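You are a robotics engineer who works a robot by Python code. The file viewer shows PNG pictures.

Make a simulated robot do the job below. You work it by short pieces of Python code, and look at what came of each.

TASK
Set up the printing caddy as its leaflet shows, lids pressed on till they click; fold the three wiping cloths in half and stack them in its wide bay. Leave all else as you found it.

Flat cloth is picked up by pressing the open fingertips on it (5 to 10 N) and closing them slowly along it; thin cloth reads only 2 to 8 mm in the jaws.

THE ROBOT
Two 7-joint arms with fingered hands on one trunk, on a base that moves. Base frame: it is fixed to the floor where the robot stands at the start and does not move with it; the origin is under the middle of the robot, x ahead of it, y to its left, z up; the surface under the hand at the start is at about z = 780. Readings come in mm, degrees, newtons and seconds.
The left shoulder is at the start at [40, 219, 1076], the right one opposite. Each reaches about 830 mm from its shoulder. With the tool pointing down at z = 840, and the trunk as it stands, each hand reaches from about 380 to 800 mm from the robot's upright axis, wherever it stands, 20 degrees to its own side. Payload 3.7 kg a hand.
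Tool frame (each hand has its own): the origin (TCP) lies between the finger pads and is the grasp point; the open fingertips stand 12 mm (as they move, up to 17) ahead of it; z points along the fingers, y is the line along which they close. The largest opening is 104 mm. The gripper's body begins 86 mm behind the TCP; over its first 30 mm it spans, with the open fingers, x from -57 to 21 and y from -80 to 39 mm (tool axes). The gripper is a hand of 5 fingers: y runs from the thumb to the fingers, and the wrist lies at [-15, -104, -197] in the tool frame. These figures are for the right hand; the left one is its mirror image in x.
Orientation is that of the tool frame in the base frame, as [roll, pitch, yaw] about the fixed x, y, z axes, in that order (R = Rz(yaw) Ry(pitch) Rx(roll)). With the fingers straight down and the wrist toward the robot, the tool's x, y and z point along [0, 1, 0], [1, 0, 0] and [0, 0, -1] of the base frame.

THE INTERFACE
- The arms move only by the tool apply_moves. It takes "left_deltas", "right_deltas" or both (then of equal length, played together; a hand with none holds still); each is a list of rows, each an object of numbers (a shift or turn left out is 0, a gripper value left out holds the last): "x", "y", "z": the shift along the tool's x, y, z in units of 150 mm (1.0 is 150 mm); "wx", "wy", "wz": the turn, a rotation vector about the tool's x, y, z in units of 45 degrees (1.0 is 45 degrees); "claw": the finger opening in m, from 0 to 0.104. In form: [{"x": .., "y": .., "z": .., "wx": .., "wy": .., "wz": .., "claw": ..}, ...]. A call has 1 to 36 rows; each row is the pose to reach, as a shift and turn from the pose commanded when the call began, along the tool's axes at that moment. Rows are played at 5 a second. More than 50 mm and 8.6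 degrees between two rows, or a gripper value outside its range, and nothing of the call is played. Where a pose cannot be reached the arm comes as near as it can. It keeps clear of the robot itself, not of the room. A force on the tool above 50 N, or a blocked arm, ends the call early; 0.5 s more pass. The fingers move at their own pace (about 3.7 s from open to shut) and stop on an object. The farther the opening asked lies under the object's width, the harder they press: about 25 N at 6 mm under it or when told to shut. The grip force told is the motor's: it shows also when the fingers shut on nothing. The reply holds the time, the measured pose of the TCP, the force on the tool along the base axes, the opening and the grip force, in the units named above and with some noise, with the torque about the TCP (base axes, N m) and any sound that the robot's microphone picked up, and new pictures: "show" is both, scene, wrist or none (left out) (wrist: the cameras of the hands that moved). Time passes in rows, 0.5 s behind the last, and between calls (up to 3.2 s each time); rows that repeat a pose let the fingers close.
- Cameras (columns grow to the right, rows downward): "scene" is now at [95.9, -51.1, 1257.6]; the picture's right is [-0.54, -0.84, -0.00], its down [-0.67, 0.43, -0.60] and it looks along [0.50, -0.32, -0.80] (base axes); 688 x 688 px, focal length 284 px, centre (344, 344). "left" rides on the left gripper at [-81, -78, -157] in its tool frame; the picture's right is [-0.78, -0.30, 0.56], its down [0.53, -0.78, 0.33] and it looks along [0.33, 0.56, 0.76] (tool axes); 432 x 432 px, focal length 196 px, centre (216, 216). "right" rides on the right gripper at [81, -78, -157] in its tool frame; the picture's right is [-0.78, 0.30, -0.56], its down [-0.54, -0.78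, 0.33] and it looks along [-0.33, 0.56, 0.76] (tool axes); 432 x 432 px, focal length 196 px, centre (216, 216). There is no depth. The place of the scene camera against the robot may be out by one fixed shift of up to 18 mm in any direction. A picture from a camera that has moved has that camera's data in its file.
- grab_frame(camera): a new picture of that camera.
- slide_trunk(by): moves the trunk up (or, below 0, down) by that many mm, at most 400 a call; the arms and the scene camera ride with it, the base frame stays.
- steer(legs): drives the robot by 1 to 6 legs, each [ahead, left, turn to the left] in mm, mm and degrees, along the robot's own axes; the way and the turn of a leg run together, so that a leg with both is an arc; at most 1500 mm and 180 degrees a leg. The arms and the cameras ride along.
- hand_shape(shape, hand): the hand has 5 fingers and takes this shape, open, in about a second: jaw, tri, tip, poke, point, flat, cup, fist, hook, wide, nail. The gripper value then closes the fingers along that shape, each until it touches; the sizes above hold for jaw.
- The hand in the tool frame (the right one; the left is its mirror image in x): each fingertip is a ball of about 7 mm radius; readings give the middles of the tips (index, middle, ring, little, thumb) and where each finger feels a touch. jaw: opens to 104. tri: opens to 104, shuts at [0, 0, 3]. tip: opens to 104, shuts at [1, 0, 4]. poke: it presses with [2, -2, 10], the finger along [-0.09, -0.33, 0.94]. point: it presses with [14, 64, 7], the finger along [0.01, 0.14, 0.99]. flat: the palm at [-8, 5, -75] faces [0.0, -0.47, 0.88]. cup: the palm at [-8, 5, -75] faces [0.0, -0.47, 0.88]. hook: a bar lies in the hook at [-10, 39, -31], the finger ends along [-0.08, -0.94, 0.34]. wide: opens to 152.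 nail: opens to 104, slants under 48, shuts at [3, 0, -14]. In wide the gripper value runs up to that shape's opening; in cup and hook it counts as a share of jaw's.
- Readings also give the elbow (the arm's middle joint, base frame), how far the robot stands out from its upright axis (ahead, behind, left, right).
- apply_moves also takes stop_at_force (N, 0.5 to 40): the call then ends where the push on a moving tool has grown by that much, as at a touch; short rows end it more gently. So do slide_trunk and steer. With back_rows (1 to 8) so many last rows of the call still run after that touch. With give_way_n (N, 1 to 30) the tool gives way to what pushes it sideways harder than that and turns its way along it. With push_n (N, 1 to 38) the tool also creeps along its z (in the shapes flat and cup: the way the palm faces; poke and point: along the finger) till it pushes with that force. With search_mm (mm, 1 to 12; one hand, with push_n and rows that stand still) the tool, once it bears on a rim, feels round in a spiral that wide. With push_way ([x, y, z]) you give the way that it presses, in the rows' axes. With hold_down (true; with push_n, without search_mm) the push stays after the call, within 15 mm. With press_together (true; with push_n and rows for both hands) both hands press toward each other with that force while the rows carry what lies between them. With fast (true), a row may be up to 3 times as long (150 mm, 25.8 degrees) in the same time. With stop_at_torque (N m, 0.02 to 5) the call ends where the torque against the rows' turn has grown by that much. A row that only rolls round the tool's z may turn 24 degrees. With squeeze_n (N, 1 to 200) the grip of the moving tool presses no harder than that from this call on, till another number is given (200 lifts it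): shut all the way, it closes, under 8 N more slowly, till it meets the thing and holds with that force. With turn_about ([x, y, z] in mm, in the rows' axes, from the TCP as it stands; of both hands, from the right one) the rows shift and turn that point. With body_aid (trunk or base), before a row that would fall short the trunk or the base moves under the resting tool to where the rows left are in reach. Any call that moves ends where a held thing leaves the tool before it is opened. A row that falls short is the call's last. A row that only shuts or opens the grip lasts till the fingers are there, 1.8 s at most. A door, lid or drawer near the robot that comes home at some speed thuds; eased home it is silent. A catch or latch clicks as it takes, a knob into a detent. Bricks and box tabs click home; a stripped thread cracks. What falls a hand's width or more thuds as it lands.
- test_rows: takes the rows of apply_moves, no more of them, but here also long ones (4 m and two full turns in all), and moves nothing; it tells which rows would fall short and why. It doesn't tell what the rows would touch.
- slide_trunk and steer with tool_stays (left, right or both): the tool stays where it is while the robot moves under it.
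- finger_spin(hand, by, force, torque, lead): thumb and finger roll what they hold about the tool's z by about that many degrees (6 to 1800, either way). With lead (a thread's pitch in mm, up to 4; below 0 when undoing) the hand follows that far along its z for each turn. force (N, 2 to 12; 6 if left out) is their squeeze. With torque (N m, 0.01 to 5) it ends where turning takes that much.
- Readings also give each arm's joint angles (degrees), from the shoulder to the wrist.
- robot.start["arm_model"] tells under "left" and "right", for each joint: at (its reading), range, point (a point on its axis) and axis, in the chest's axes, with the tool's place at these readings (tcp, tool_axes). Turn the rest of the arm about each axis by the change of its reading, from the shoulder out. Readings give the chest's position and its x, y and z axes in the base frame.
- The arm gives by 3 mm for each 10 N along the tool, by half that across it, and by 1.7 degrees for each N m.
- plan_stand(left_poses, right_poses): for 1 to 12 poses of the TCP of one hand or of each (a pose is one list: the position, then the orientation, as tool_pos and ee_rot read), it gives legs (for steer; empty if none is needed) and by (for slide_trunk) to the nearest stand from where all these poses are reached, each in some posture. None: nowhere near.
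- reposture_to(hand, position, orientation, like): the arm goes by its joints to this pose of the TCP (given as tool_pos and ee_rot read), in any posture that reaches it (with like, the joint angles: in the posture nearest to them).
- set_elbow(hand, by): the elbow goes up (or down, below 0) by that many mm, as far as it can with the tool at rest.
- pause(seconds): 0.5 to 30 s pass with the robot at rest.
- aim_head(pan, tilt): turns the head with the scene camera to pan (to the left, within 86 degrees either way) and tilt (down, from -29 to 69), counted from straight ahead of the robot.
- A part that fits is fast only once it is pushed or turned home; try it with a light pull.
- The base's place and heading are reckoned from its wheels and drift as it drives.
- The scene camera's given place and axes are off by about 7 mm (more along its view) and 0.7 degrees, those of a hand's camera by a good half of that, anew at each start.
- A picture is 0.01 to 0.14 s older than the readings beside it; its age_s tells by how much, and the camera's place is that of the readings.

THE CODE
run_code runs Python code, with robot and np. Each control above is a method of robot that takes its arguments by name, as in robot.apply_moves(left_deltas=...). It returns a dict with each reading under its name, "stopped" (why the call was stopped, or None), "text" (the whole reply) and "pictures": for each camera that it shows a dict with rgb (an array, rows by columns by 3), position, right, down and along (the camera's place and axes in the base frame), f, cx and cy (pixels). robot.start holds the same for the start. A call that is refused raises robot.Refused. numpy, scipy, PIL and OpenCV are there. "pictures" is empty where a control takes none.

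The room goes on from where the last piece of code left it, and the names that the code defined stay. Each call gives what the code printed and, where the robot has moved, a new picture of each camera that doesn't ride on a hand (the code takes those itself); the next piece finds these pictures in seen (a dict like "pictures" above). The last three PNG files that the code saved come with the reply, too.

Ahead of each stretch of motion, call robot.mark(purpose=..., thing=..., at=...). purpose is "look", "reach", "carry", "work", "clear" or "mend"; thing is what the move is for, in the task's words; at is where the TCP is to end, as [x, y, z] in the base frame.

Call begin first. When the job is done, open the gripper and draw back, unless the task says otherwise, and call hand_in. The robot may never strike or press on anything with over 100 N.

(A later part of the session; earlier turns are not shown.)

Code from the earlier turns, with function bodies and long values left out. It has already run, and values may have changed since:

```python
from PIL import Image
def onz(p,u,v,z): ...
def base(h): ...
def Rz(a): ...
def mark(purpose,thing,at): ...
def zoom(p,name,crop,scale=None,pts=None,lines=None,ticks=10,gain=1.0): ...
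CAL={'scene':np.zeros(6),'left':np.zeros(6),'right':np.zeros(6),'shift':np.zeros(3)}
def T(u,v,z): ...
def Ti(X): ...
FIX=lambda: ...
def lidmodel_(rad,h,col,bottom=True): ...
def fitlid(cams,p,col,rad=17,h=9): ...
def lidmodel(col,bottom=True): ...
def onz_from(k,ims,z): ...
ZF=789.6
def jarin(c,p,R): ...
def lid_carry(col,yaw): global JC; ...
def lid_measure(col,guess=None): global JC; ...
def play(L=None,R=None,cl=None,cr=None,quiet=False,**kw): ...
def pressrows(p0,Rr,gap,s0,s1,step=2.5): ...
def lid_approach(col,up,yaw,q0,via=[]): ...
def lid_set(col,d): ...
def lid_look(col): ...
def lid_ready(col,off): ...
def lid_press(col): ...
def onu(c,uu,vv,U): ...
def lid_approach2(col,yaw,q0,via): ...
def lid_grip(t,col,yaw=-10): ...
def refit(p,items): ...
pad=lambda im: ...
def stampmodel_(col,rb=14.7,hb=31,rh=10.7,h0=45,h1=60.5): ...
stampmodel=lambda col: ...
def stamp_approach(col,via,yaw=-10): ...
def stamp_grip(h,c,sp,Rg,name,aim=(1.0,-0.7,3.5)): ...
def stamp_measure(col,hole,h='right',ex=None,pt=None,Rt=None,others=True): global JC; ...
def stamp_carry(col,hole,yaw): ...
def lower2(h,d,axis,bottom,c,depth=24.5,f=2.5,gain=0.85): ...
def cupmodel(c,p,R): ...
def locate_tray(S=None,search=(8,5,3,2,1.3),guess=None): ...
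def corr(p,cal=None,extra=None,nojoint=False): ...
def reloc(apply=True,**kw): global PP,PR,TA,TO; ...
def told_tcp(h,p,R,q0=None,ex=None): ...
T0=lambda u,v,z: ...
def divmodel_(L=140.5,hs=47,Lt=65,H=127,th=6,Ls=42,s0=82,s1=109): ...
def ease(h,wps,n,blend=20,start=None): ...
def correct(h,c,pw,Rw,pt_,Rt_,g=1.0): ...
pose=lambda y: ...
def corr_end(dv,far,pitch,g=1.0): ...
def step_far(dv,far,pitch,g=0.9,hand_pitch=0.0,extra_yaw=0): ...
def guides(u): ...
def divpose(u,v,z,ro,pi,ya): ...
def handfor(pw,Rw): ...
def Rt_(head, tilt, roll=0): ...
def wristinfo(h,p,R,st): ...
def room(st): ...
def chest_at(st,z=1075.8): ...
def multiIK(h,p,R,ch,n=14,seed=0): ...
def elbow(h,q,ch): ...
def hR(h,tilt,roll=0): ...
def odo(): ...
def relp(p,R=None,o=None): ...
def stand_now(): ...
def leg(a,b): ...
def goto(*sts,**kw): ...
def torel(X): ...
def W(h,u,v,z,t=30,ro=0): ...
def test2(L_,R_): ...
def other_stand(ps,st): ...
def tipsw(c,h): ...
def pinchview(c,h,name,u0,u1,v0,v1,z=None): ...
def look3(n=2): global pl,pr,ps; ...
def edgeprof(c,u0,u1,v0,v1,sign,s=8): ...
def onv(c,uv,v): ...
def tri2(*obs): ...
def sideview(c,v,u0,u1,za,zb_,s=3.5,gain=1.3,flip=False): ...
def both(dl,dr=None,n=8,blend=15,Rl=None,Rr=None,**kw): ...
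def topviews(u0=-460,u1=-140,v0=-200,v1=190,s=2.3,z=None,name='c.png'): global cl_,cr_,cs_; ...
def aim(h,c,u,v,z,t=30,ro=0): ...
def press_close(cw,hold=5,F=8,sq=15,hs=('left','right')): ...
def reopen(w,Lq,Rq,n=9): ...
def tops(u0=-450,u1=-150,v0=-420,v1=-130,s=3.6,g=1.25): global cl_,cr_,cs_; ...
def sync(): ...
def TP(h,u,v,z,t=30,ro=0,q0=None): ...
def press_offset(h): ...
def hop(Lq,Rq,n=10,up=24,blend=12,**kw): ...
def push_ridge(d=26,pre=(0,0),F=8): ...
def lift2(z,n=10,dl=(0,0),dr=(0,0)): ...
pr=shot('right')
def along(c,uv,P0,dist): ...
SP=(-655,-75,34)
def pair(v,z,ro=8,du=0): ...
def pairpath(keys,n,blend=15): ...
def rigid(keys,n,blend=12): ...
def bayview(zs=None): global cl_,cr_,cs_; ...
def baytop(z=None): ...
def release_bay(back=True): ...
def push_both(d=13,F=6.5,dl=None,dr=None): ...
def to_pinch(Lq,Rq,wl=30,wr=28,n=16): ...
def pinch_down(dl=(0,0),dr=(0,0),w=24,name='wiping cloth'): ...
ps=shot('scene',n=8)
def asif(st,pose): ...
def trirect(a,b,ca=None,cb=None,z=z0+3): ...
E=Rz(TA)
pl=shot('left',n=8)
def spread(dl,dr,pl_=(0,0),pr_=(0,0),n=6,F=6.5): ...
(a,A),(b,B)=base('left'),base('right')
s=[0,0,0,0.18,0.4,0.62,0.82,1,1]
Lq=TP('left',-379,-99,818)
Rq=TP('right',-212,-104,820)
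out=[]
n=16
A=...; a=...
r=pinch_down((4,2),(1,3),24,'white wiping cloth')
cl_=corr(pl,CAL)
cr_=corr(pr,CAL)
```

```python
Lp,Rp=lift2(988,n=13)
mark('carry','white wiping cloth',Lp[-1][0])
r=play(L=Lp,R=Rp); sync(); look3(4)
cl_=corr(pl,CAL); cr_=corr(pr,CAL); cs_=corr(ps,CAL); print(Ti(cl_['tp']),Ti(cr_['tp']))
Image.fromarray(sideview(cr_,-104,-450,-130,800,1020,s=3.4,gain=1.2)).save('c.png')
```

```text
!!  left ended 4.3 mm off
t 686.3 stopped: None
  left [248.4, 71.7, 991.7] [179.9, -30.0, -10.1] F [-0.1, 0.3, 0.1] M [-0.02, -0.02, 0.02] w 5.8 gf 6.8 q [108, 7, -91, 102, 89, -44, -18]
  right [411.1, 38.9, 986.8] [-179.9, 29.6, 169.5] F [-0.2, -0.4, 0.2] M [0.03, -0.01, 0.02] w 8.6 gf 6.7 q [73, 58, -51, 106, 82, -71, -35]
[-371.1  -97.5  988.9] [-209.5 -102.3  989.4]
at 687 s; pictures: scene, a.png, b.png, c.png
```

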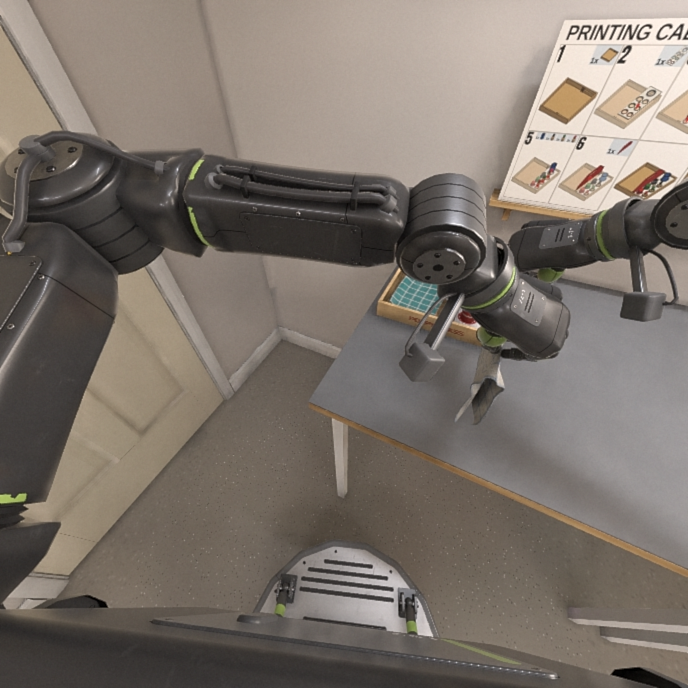

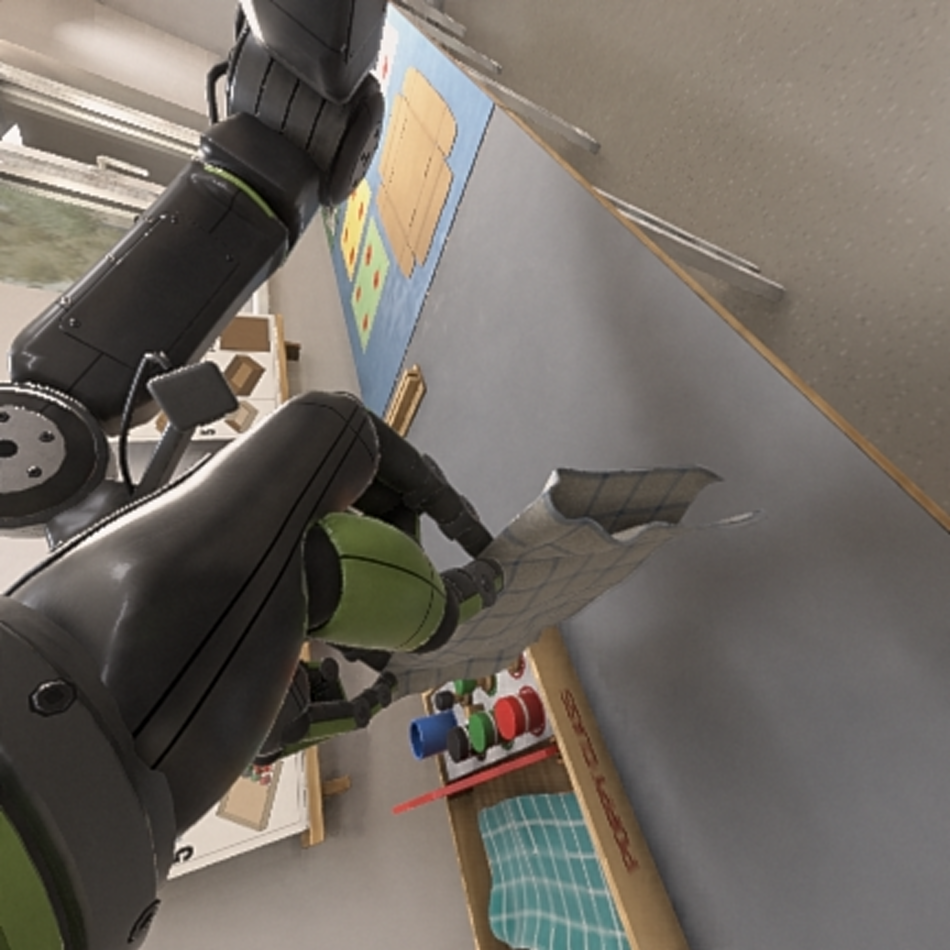

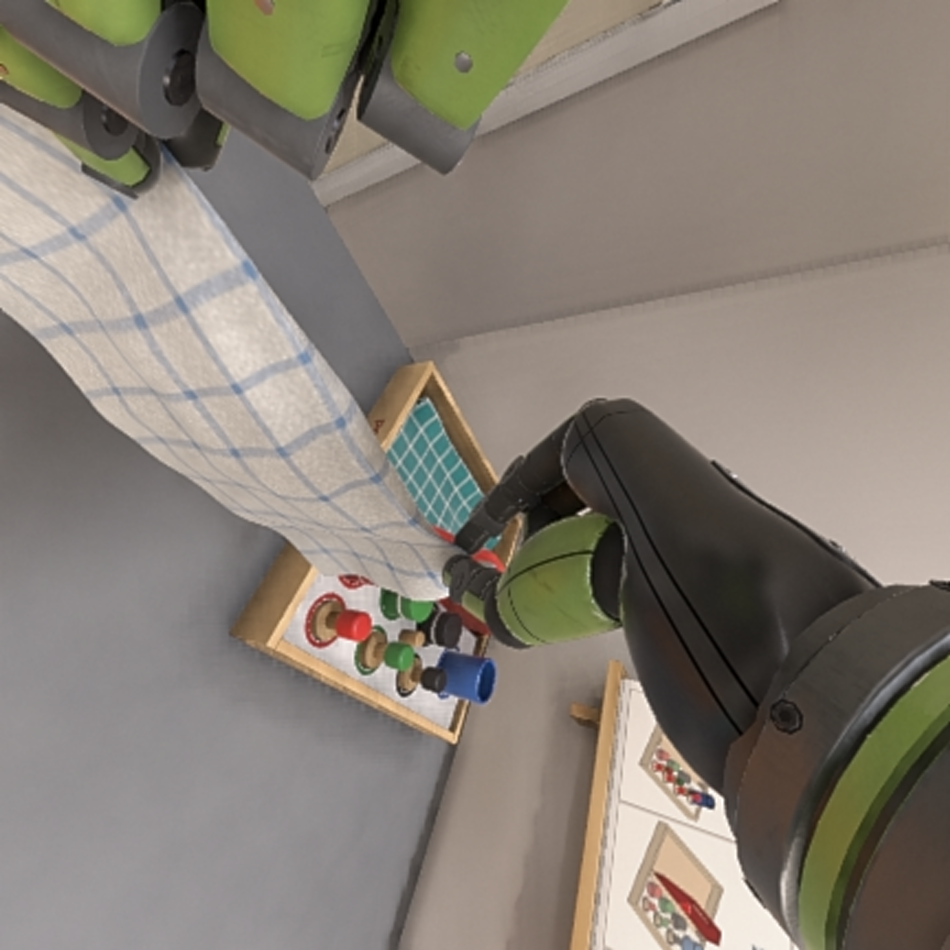

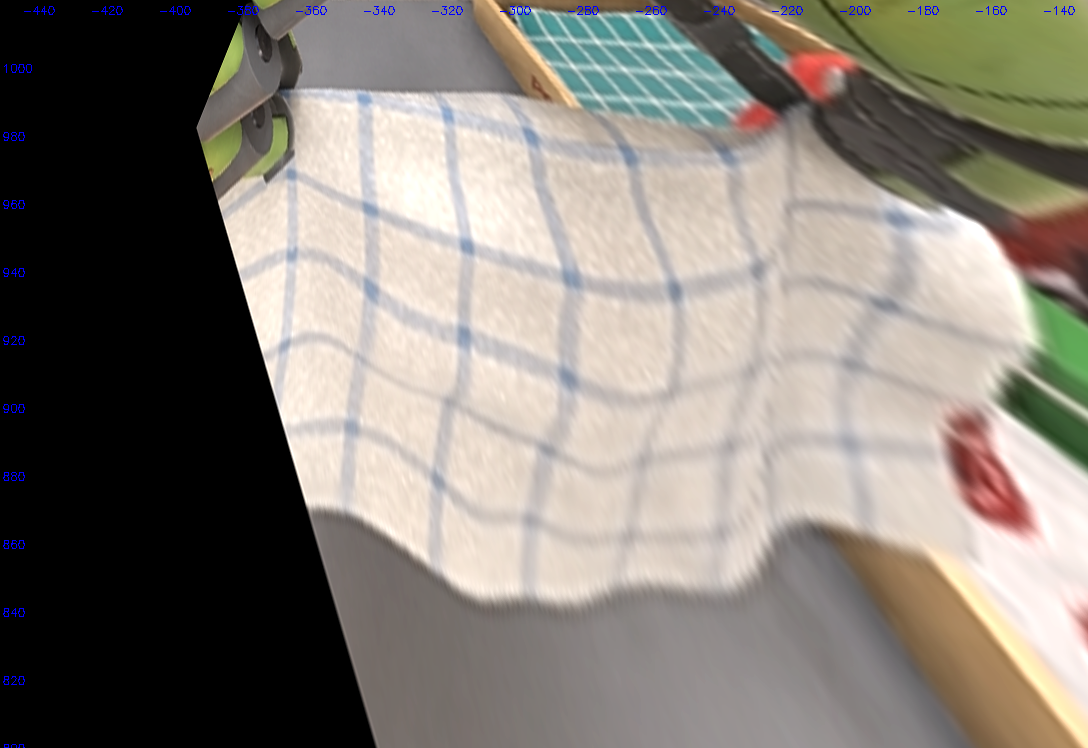

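```python
s0=stand_now(); a_=Ti(cl_['tp'])[:2]; b_=Ti(cr_['tp'])[:2]; d_=(b_-a_)/np.linalg.norm(b_-a_)
pts=np.array([a_+d_*t for t in np.linspace(-50,212,28)])
def at(st): return (Rz(st[2]-s0[2])[:2,:2]@(pts-s0[:2]).T).T+st[:2]
via=np.array([-780,-60,32.]); SPa=np.array(SP,float)
for A_,B_ in ((s0,via),(via,SPa)):
    for t in np.linspace(0,1,6):
        P=at(A_+(B_-A_)*t); m=P[:,0]>-150
        print(np.round(A_+(B_-A_)*t), np.round(P[-1]), 'min v over tray', np.round(P[m,1].min()) if m.any() else None)
```

```text
[-796.  -60.   20.] [-159. -104.] min v over tray None
[-793.  -60.   23.] [-155.  -78.] min v over tray None
[-790.  -60.   25.] [-151.  -52.] min v over tray None
[-787.  -60.   27.] [-149.  -26.] min v over tray -26.0
[-783.  -60.   30.] [-147.   -0.] min v over tray -0.0
[-780.  -60.   32.] [-147.   25.] min v over tray 25.0
[-780.  -60.   32.] [-147.   25.] min v over tray 25.0
[-755.  -63.   32.] [-123.   27.] min v over tray 23.0
[-730.  -66.   33.] [-98.  28.] min v over tray 19.0
[-705.  -69.   33.] [-74.  30.] min v over tray 17.0
[-680.  -72.   34.] [-50.  31.] min v over tray 12.0
[-655.  -75.   34.] [-25.  32.] min v over tray 6.0
at 687 s; pictures: none, as the robot has not moved
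```

```python
mark('carry','white wiping cloth',T(-90,16,978))
goto((-797,-52,32),(-656,-72,34)); c=reloc()
look3(3); cl_=corr(pl,CAL); cr_=corr(pr,CAL); cs_=corr(ps,CAL); print(Ti(cl_['tp']),Ti(cr_['tp']),stand_now())
```

```text
legs [[  3.2   7.8  11.6]
 [107.4 -93.6   2. ]]
t 690.1 stopped: None
  left [400.5, 130.7, 991.8] [-180.0, -30.0, 3.0] F [-0.2, 0.1, 0.3] M [0.02, -0.02, 0.03] w 5.8 gf 6.5 q [108, 7, -91, 102, 90, -44, -18]
  right [566.0, 135.4, 986.1] [-179.9, 29.6, -177.4] F [-0.6, -0.5, 0.1] M [0.07, -0.08, 0.0] w 8.6 gf 7.0 q [73, 58, -51, 106, 81, -71, -35]
stand [-653.4  -70.1   33.5]
  scene/b0 302/395 0.22
  ex scene [-0.0, 0.0, 0.05, 0.02, -0.01, 0.0]
tray shift [ 0.9 -1.9 -0. ] -0.07
[-233.1  -11.4  989.5] [-75.4  20.7 989.6] [-654.6  -69.2   33.6]
at 693 s; pictures: scene, a.png, b.png
```

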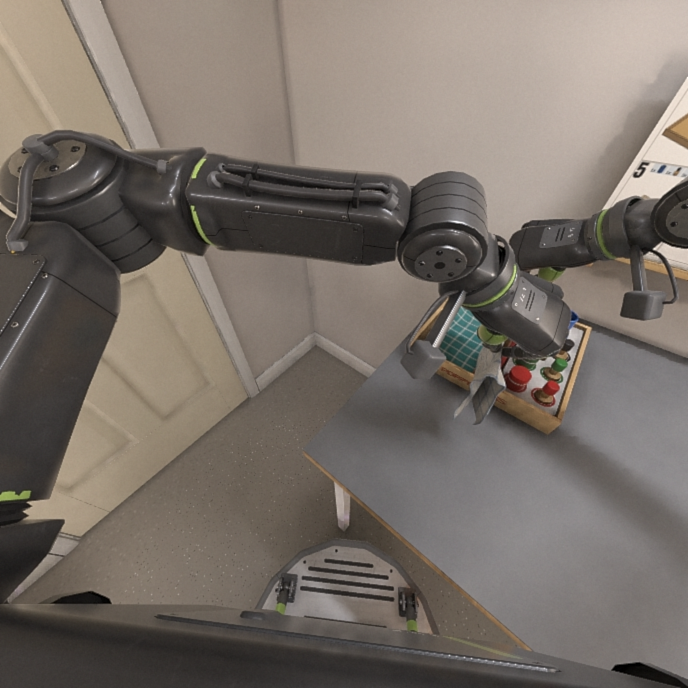

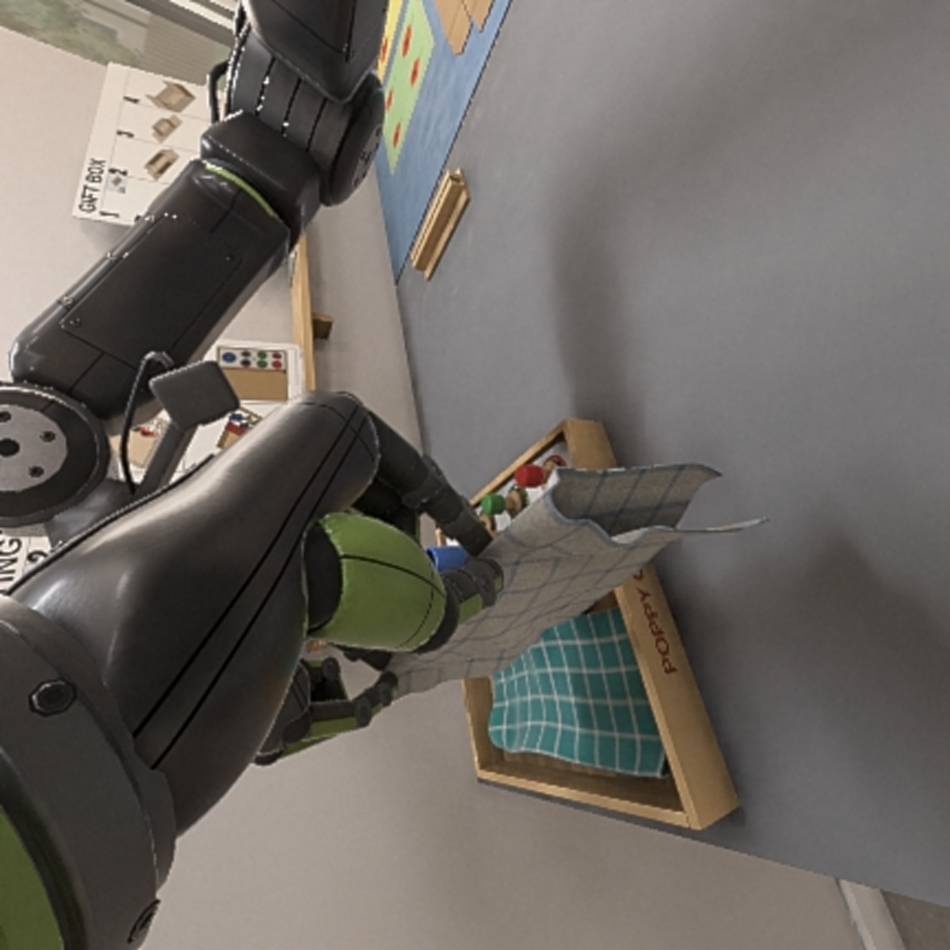

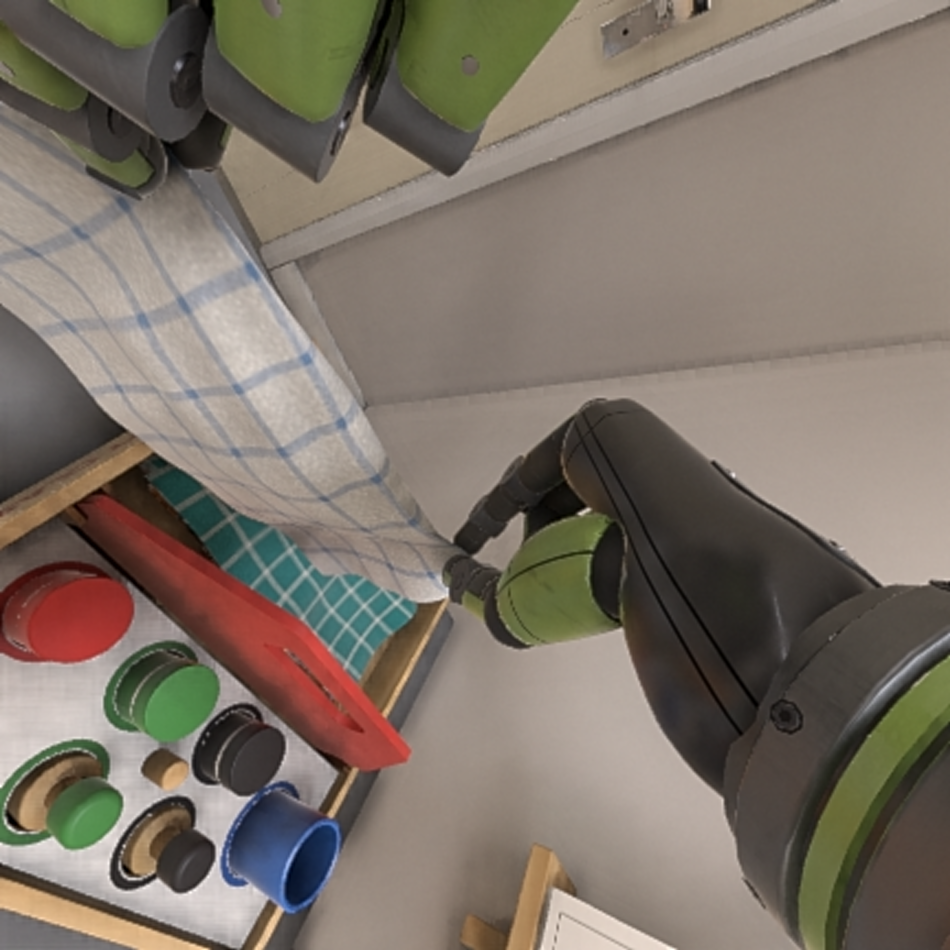

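```python
for uv in [(722/2.2,478/2.2),(767/2.2,519/2.2),(555/2.2,469/2.2)]:
    print([np.round(Ti(onz(cl_,*uv,z))) for z in (860,875,975)])
print(tri2((cs_,(475,424)),(cl_,(722/2.2,478/2.2))),tri2((cs_,(455,420)),(cl_,(767/2.2,519/2.2))))
sep=np.linalg.norm((cl_['tp']-cr_['tp'])[:2]); uL=-80; uR=uL+sep; print(sep,uR)
Lp,Rp=rigid([(-105,26,986,3),(-10,24,980,8),(0,10,946,8)],15,blend=20)
print(np.round([np.r_[Ti(p),Ti(q)] for (p,_),(q,_) in zip(Lp,Rp)]))
ex=[pair(v,z) for v,z in ((32,912),(93,861),(115,837))]
r=test2(Lp+[e[0] for e in ex],Rp+[e[1] for e in ex])
```

```text
[array([-276.,  -32.,  860.]), array([-283.,  -28.,  875.]), array([-336.,   -1.,  975.])]
[array([-287.,   -5.,  860.]), array([-294.,   -3.,  875.]), array([-342.,   12.,  975.])]
[array([-159.,  -95.,  860.]), array([-175.,  -87.,  875.]), array([-280.,  -31.,  975.])]
(array([-274.2,  -33.3,  864. ]), [np.float64(2.4), np.float64(3.7)]) (array([-287.8,   -6.2,  866.7]), [np.float64(1.9), np.float64(3.3)])
160.9829778047179 80.9829778047179
[[-229.   -9.  991.  -68.   21.  986.]
 [-222.   -4.  991.  -60.   22.  985.]
 [-211.    5.  990.  -48.   23.  985.]
 [-198.   15.  989.  -34.   24.  984.]
 [-183.   22.  988.  -20.   25.  982.]
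 [-168.   24.  988.   -4.   25.  981.]
 [-153.   24.  987.   10.   24.  980.]
 [-138.   24.  986.   25.   24.  979.]
 [-123.   24.  985.   40.   23.  978.]
 [-108.   23.  984.   56.   23.  977.]
 [ -95.   22.  980.   68.   21.  973.]
 [ -87.   18.  971.   76.   18.  964.]
 [ -83.   14.  960.   80.   13.  953.]
 [ -81.   11.  953.   82.   10.  946.]
 [ -80.    9.  949.   83.    8.  942.]]
every row is in reach
left fingertips at the last pose, as now bent (base frame): [[574.0, 220.0, 839.0], [554.0, 243.0, 894.0], [566.0, 244.0, 908.0], [573.0, 245.0, 919.0], [577.0, 234.0, 838.0]]
right fingertips at the last pose, as now bent (base frame): [[735.0, 204.0, 828.0], [712.0, 207.0, 887.0], [723.0, 206.0, 902.0], [731.0, 204.0, 912.0], [732.0, 191.0, 832.0]]
at 693 s; pictures: scene
```

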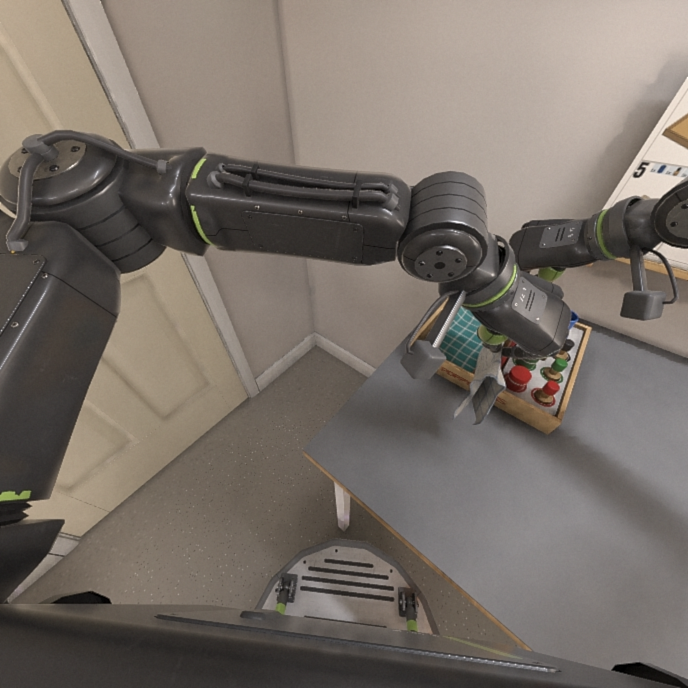

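```python
uL=-77; uR=uL+sep
Lp,Rp=rigid([(-108,26,986,3),(-10,24,980,8),(0,10,946,8)],15,blend=20)
mark('carry','white wiping cloth',Lp[-1][0])
r=play(L=Lp,R=Rp); sync(); bayview()
```

```text
t 696.1 stopped: None
  left [558.2, 123.9, 949.0] [170.8, -30.2, -5.5] F [-0.5, -0.2, 0.1] M [0.03, -0.06, 0.08] w 5.8 gf 6.7 q [91, -11, -84, 47, 122, -53, -85]
  right [718.4, 95.3, 941.3] [-170.4, 29.6, 173.9] F [-0.2, -0.2, 0.3] M [0.02, -0.03, 0.01] w 8.6 gf 6.6 q [78, 45, -56, 70, 71, -71, -49]
c.png origin 390 240 scale 5
a.png origin 120 130 scale 3.8
b.png origin 0 30 scale 3.3
[-77.4   9.9 945.9] [ 82.8   9.3 946. ]
at 696 s; pictures: scene, c.png, a.png, b.png
```

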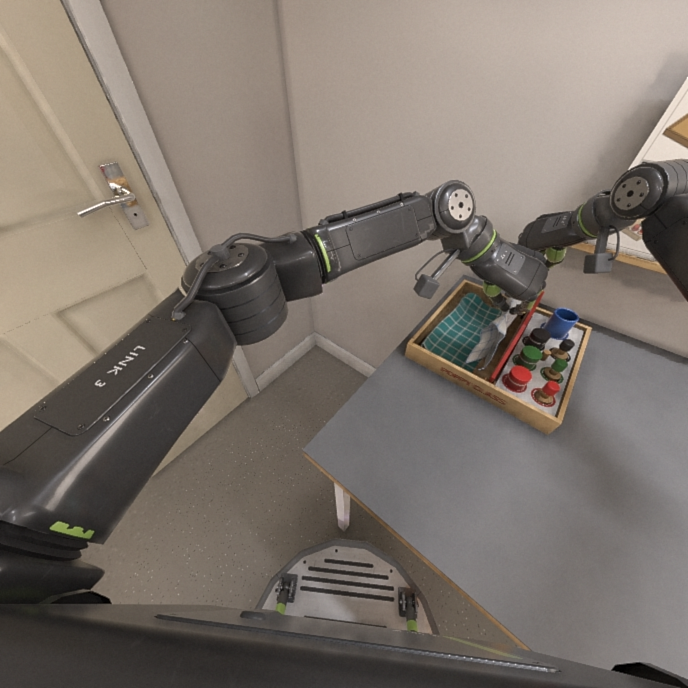

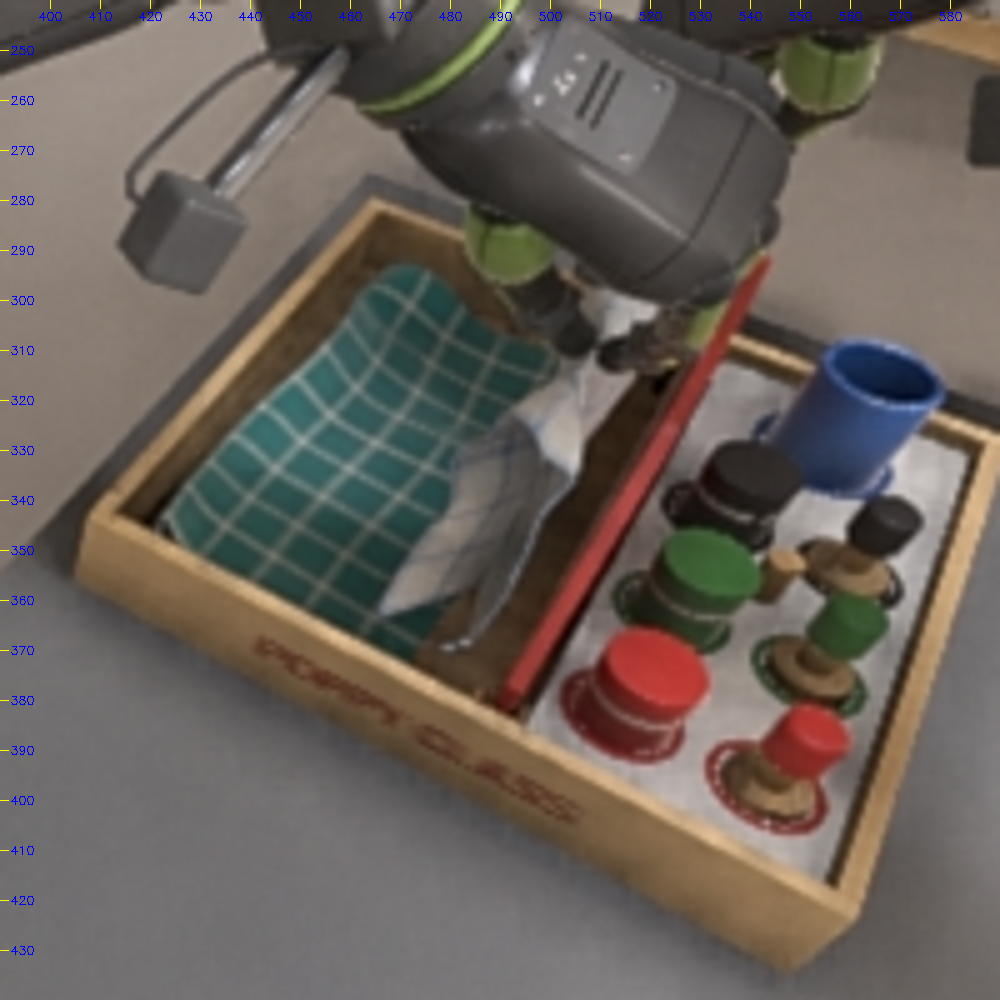

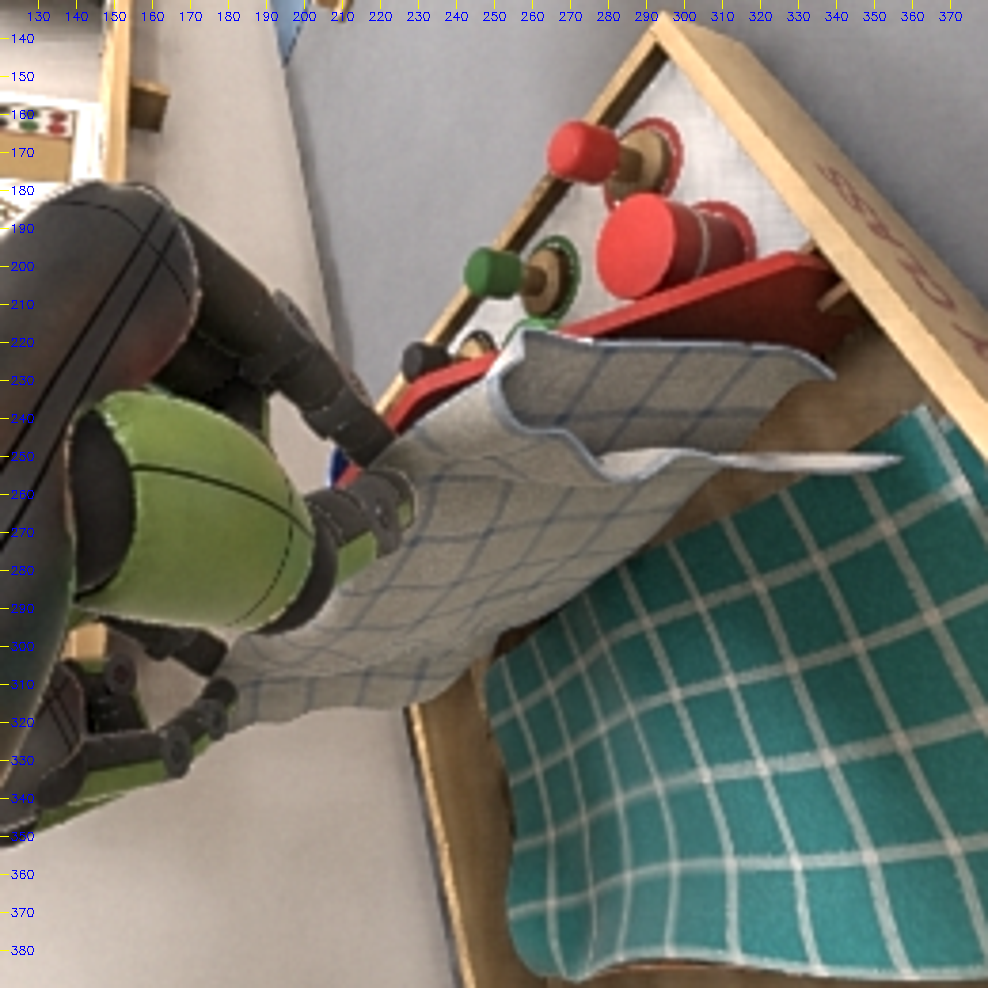

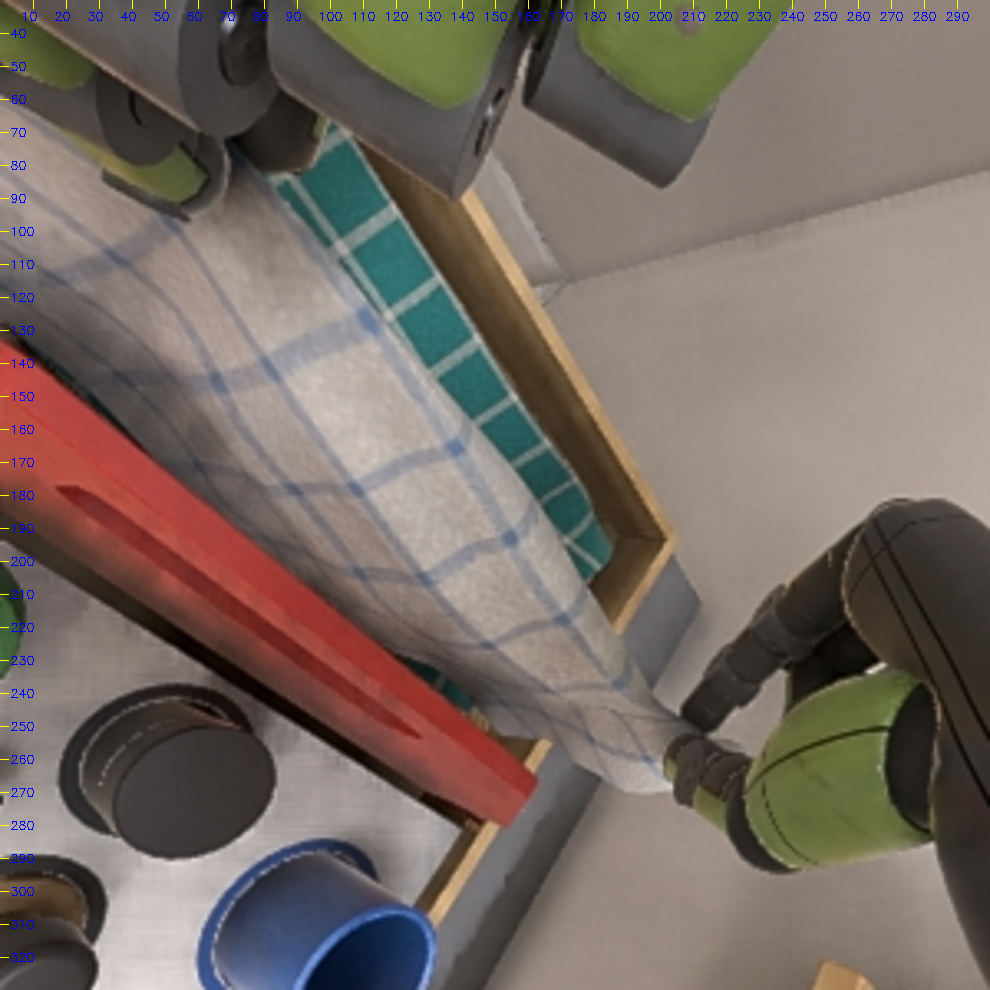

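```python
Lp,Rp=rigid([(0,8,929,8),(0,32,913,8),(0,62,890,8),(0,93,862,8),(0,115,837,8)],14,blend=6)
mark('carry','white wiping cloth',Lp[-1][0])
r=play(L=Lp,R=Rp); sync(); bayview(); baytop(ZF+16)
```

```text
t 700.0 stopped: None
  left [577.4, 227.2, 840.3] [170.6, -29.7, -5.5] F [-0.3, 0.0, 0.4] M [0.03, -0.03, 0.05] w 5.8 gf 6.4 q [79, -6, -81, 37, 123, -58, -105]
  right [735.1, 197.7, 832.3] [-170.2, 29.5, 174.3] F [-0.1, -0.5, 0.2] M [0.06, -0.01, 0.05] w 8.6 gf 7.1 q [72, 28, -60, 53, 62, -58, -48]
c.png origin 390 240 scale 5
a.png origin 120 130 scale 3.8
b.png origin 0 30 scale 3.3
[-77.3 114.5 836.9] [ 82.  113.7 837. ]
at 700 s; pictures: scene, a.png, b.png, c.png
```

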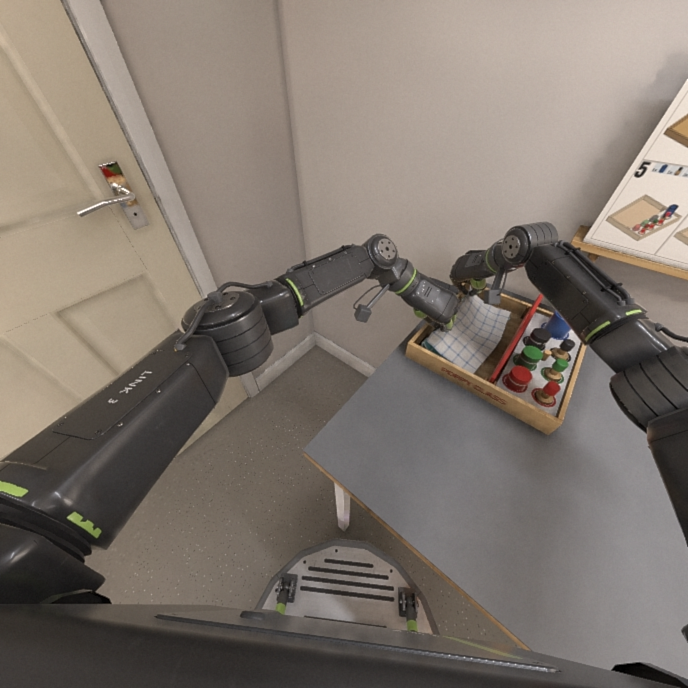

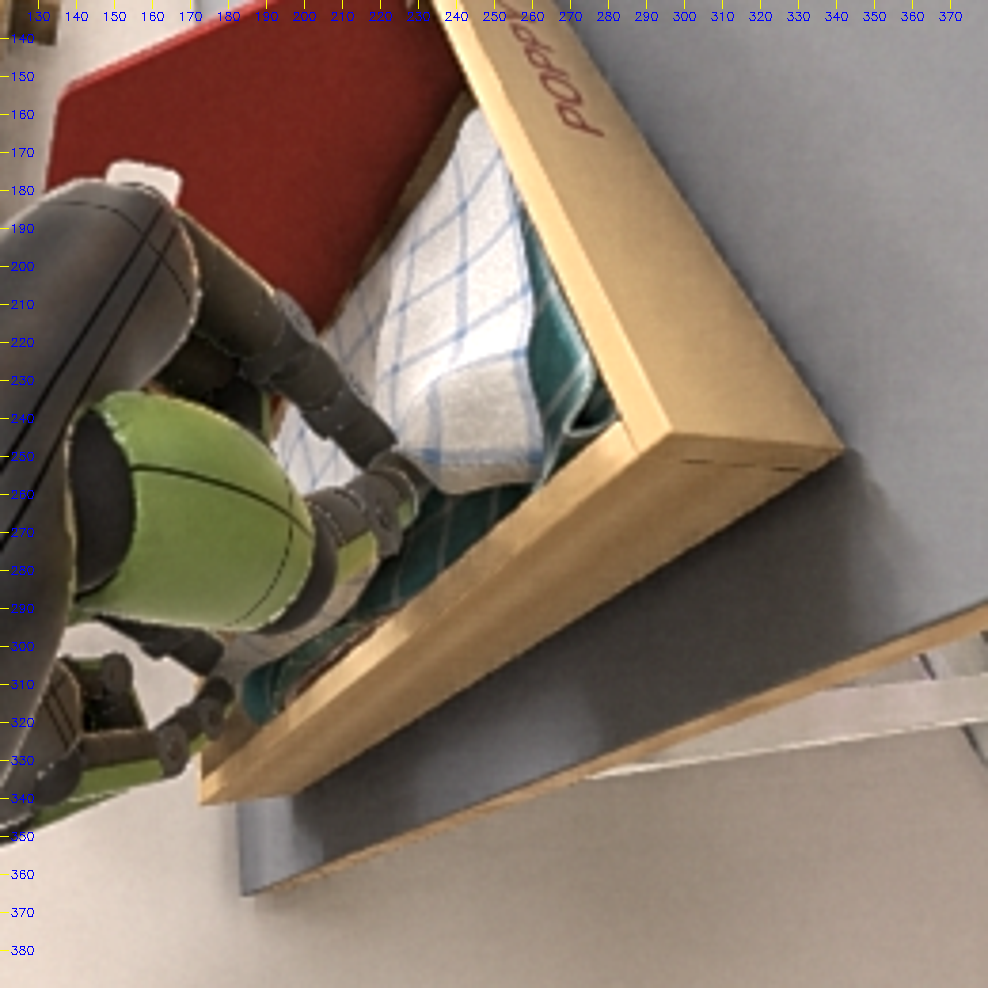

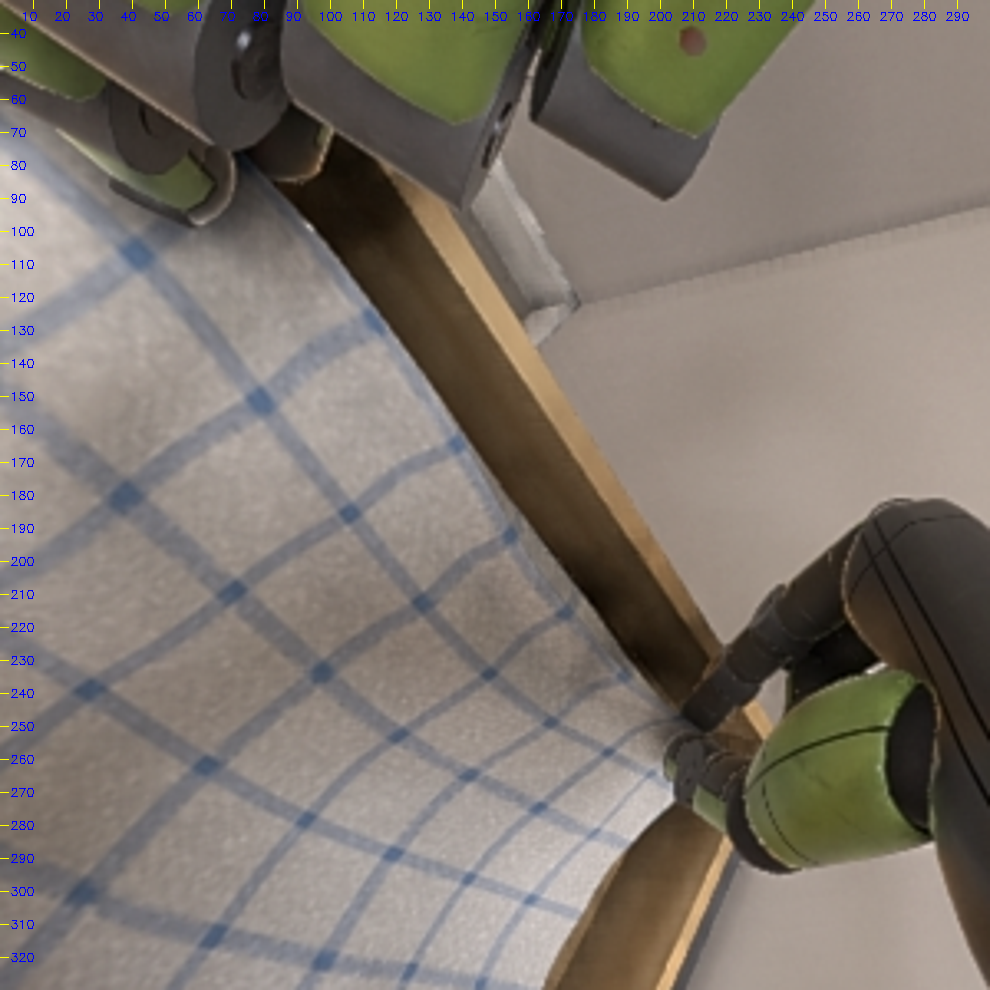

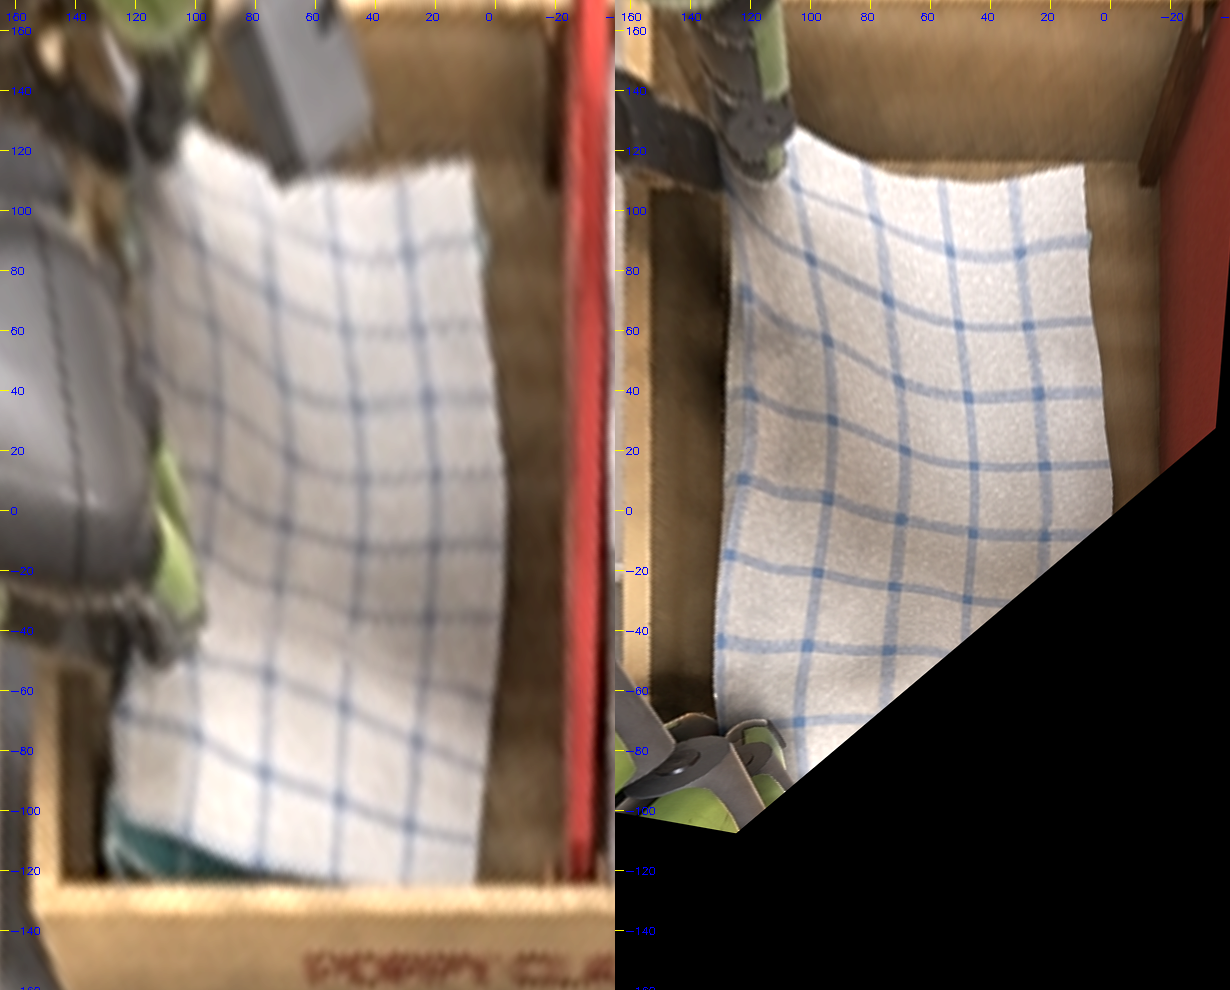

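```python
r=release_bay(); sync(); bayview(); baytop(ZF+16)
zoom(pl,'a.png',(180,200,320,360),scale=6.5,gain=1.5); zoom(pr,'b.png',(0,180,230,420),scale=4.4,gain=1.2);
```

```text
t 705.2 stopped: None
  left [429.6, 254.9, 949.7] [170.7, -29.8, -5.5] F [-0.1, 0.1, 0.3] M [0.02, -0.01, 0.03] w 98.6 gf 0.0 q [92, 26, -86, 95, 119, -47, -72]
  right [587.8, 224.4, 943.4] [-169.9, 29.5, 174.2] F [0.1, -0.3, 0.2] M [0.02, -0.02, 0.02] w 98.9 gf 0.0 q [78, 38, -62, 96, 59, -79, -16]
c.png origin 390 240 scale 5
a.png origin 120 130 scale 3.8
b.png origin 0 30 scale 3.3
[-227.1  115.7  946.8] [-69.2 112.2 946.8]
a.png origin 180 200 scale 6.5
b.png origin 0 180 scale 4.4
at 705 s; pictures: scene, c.png, a.png, b.png
```

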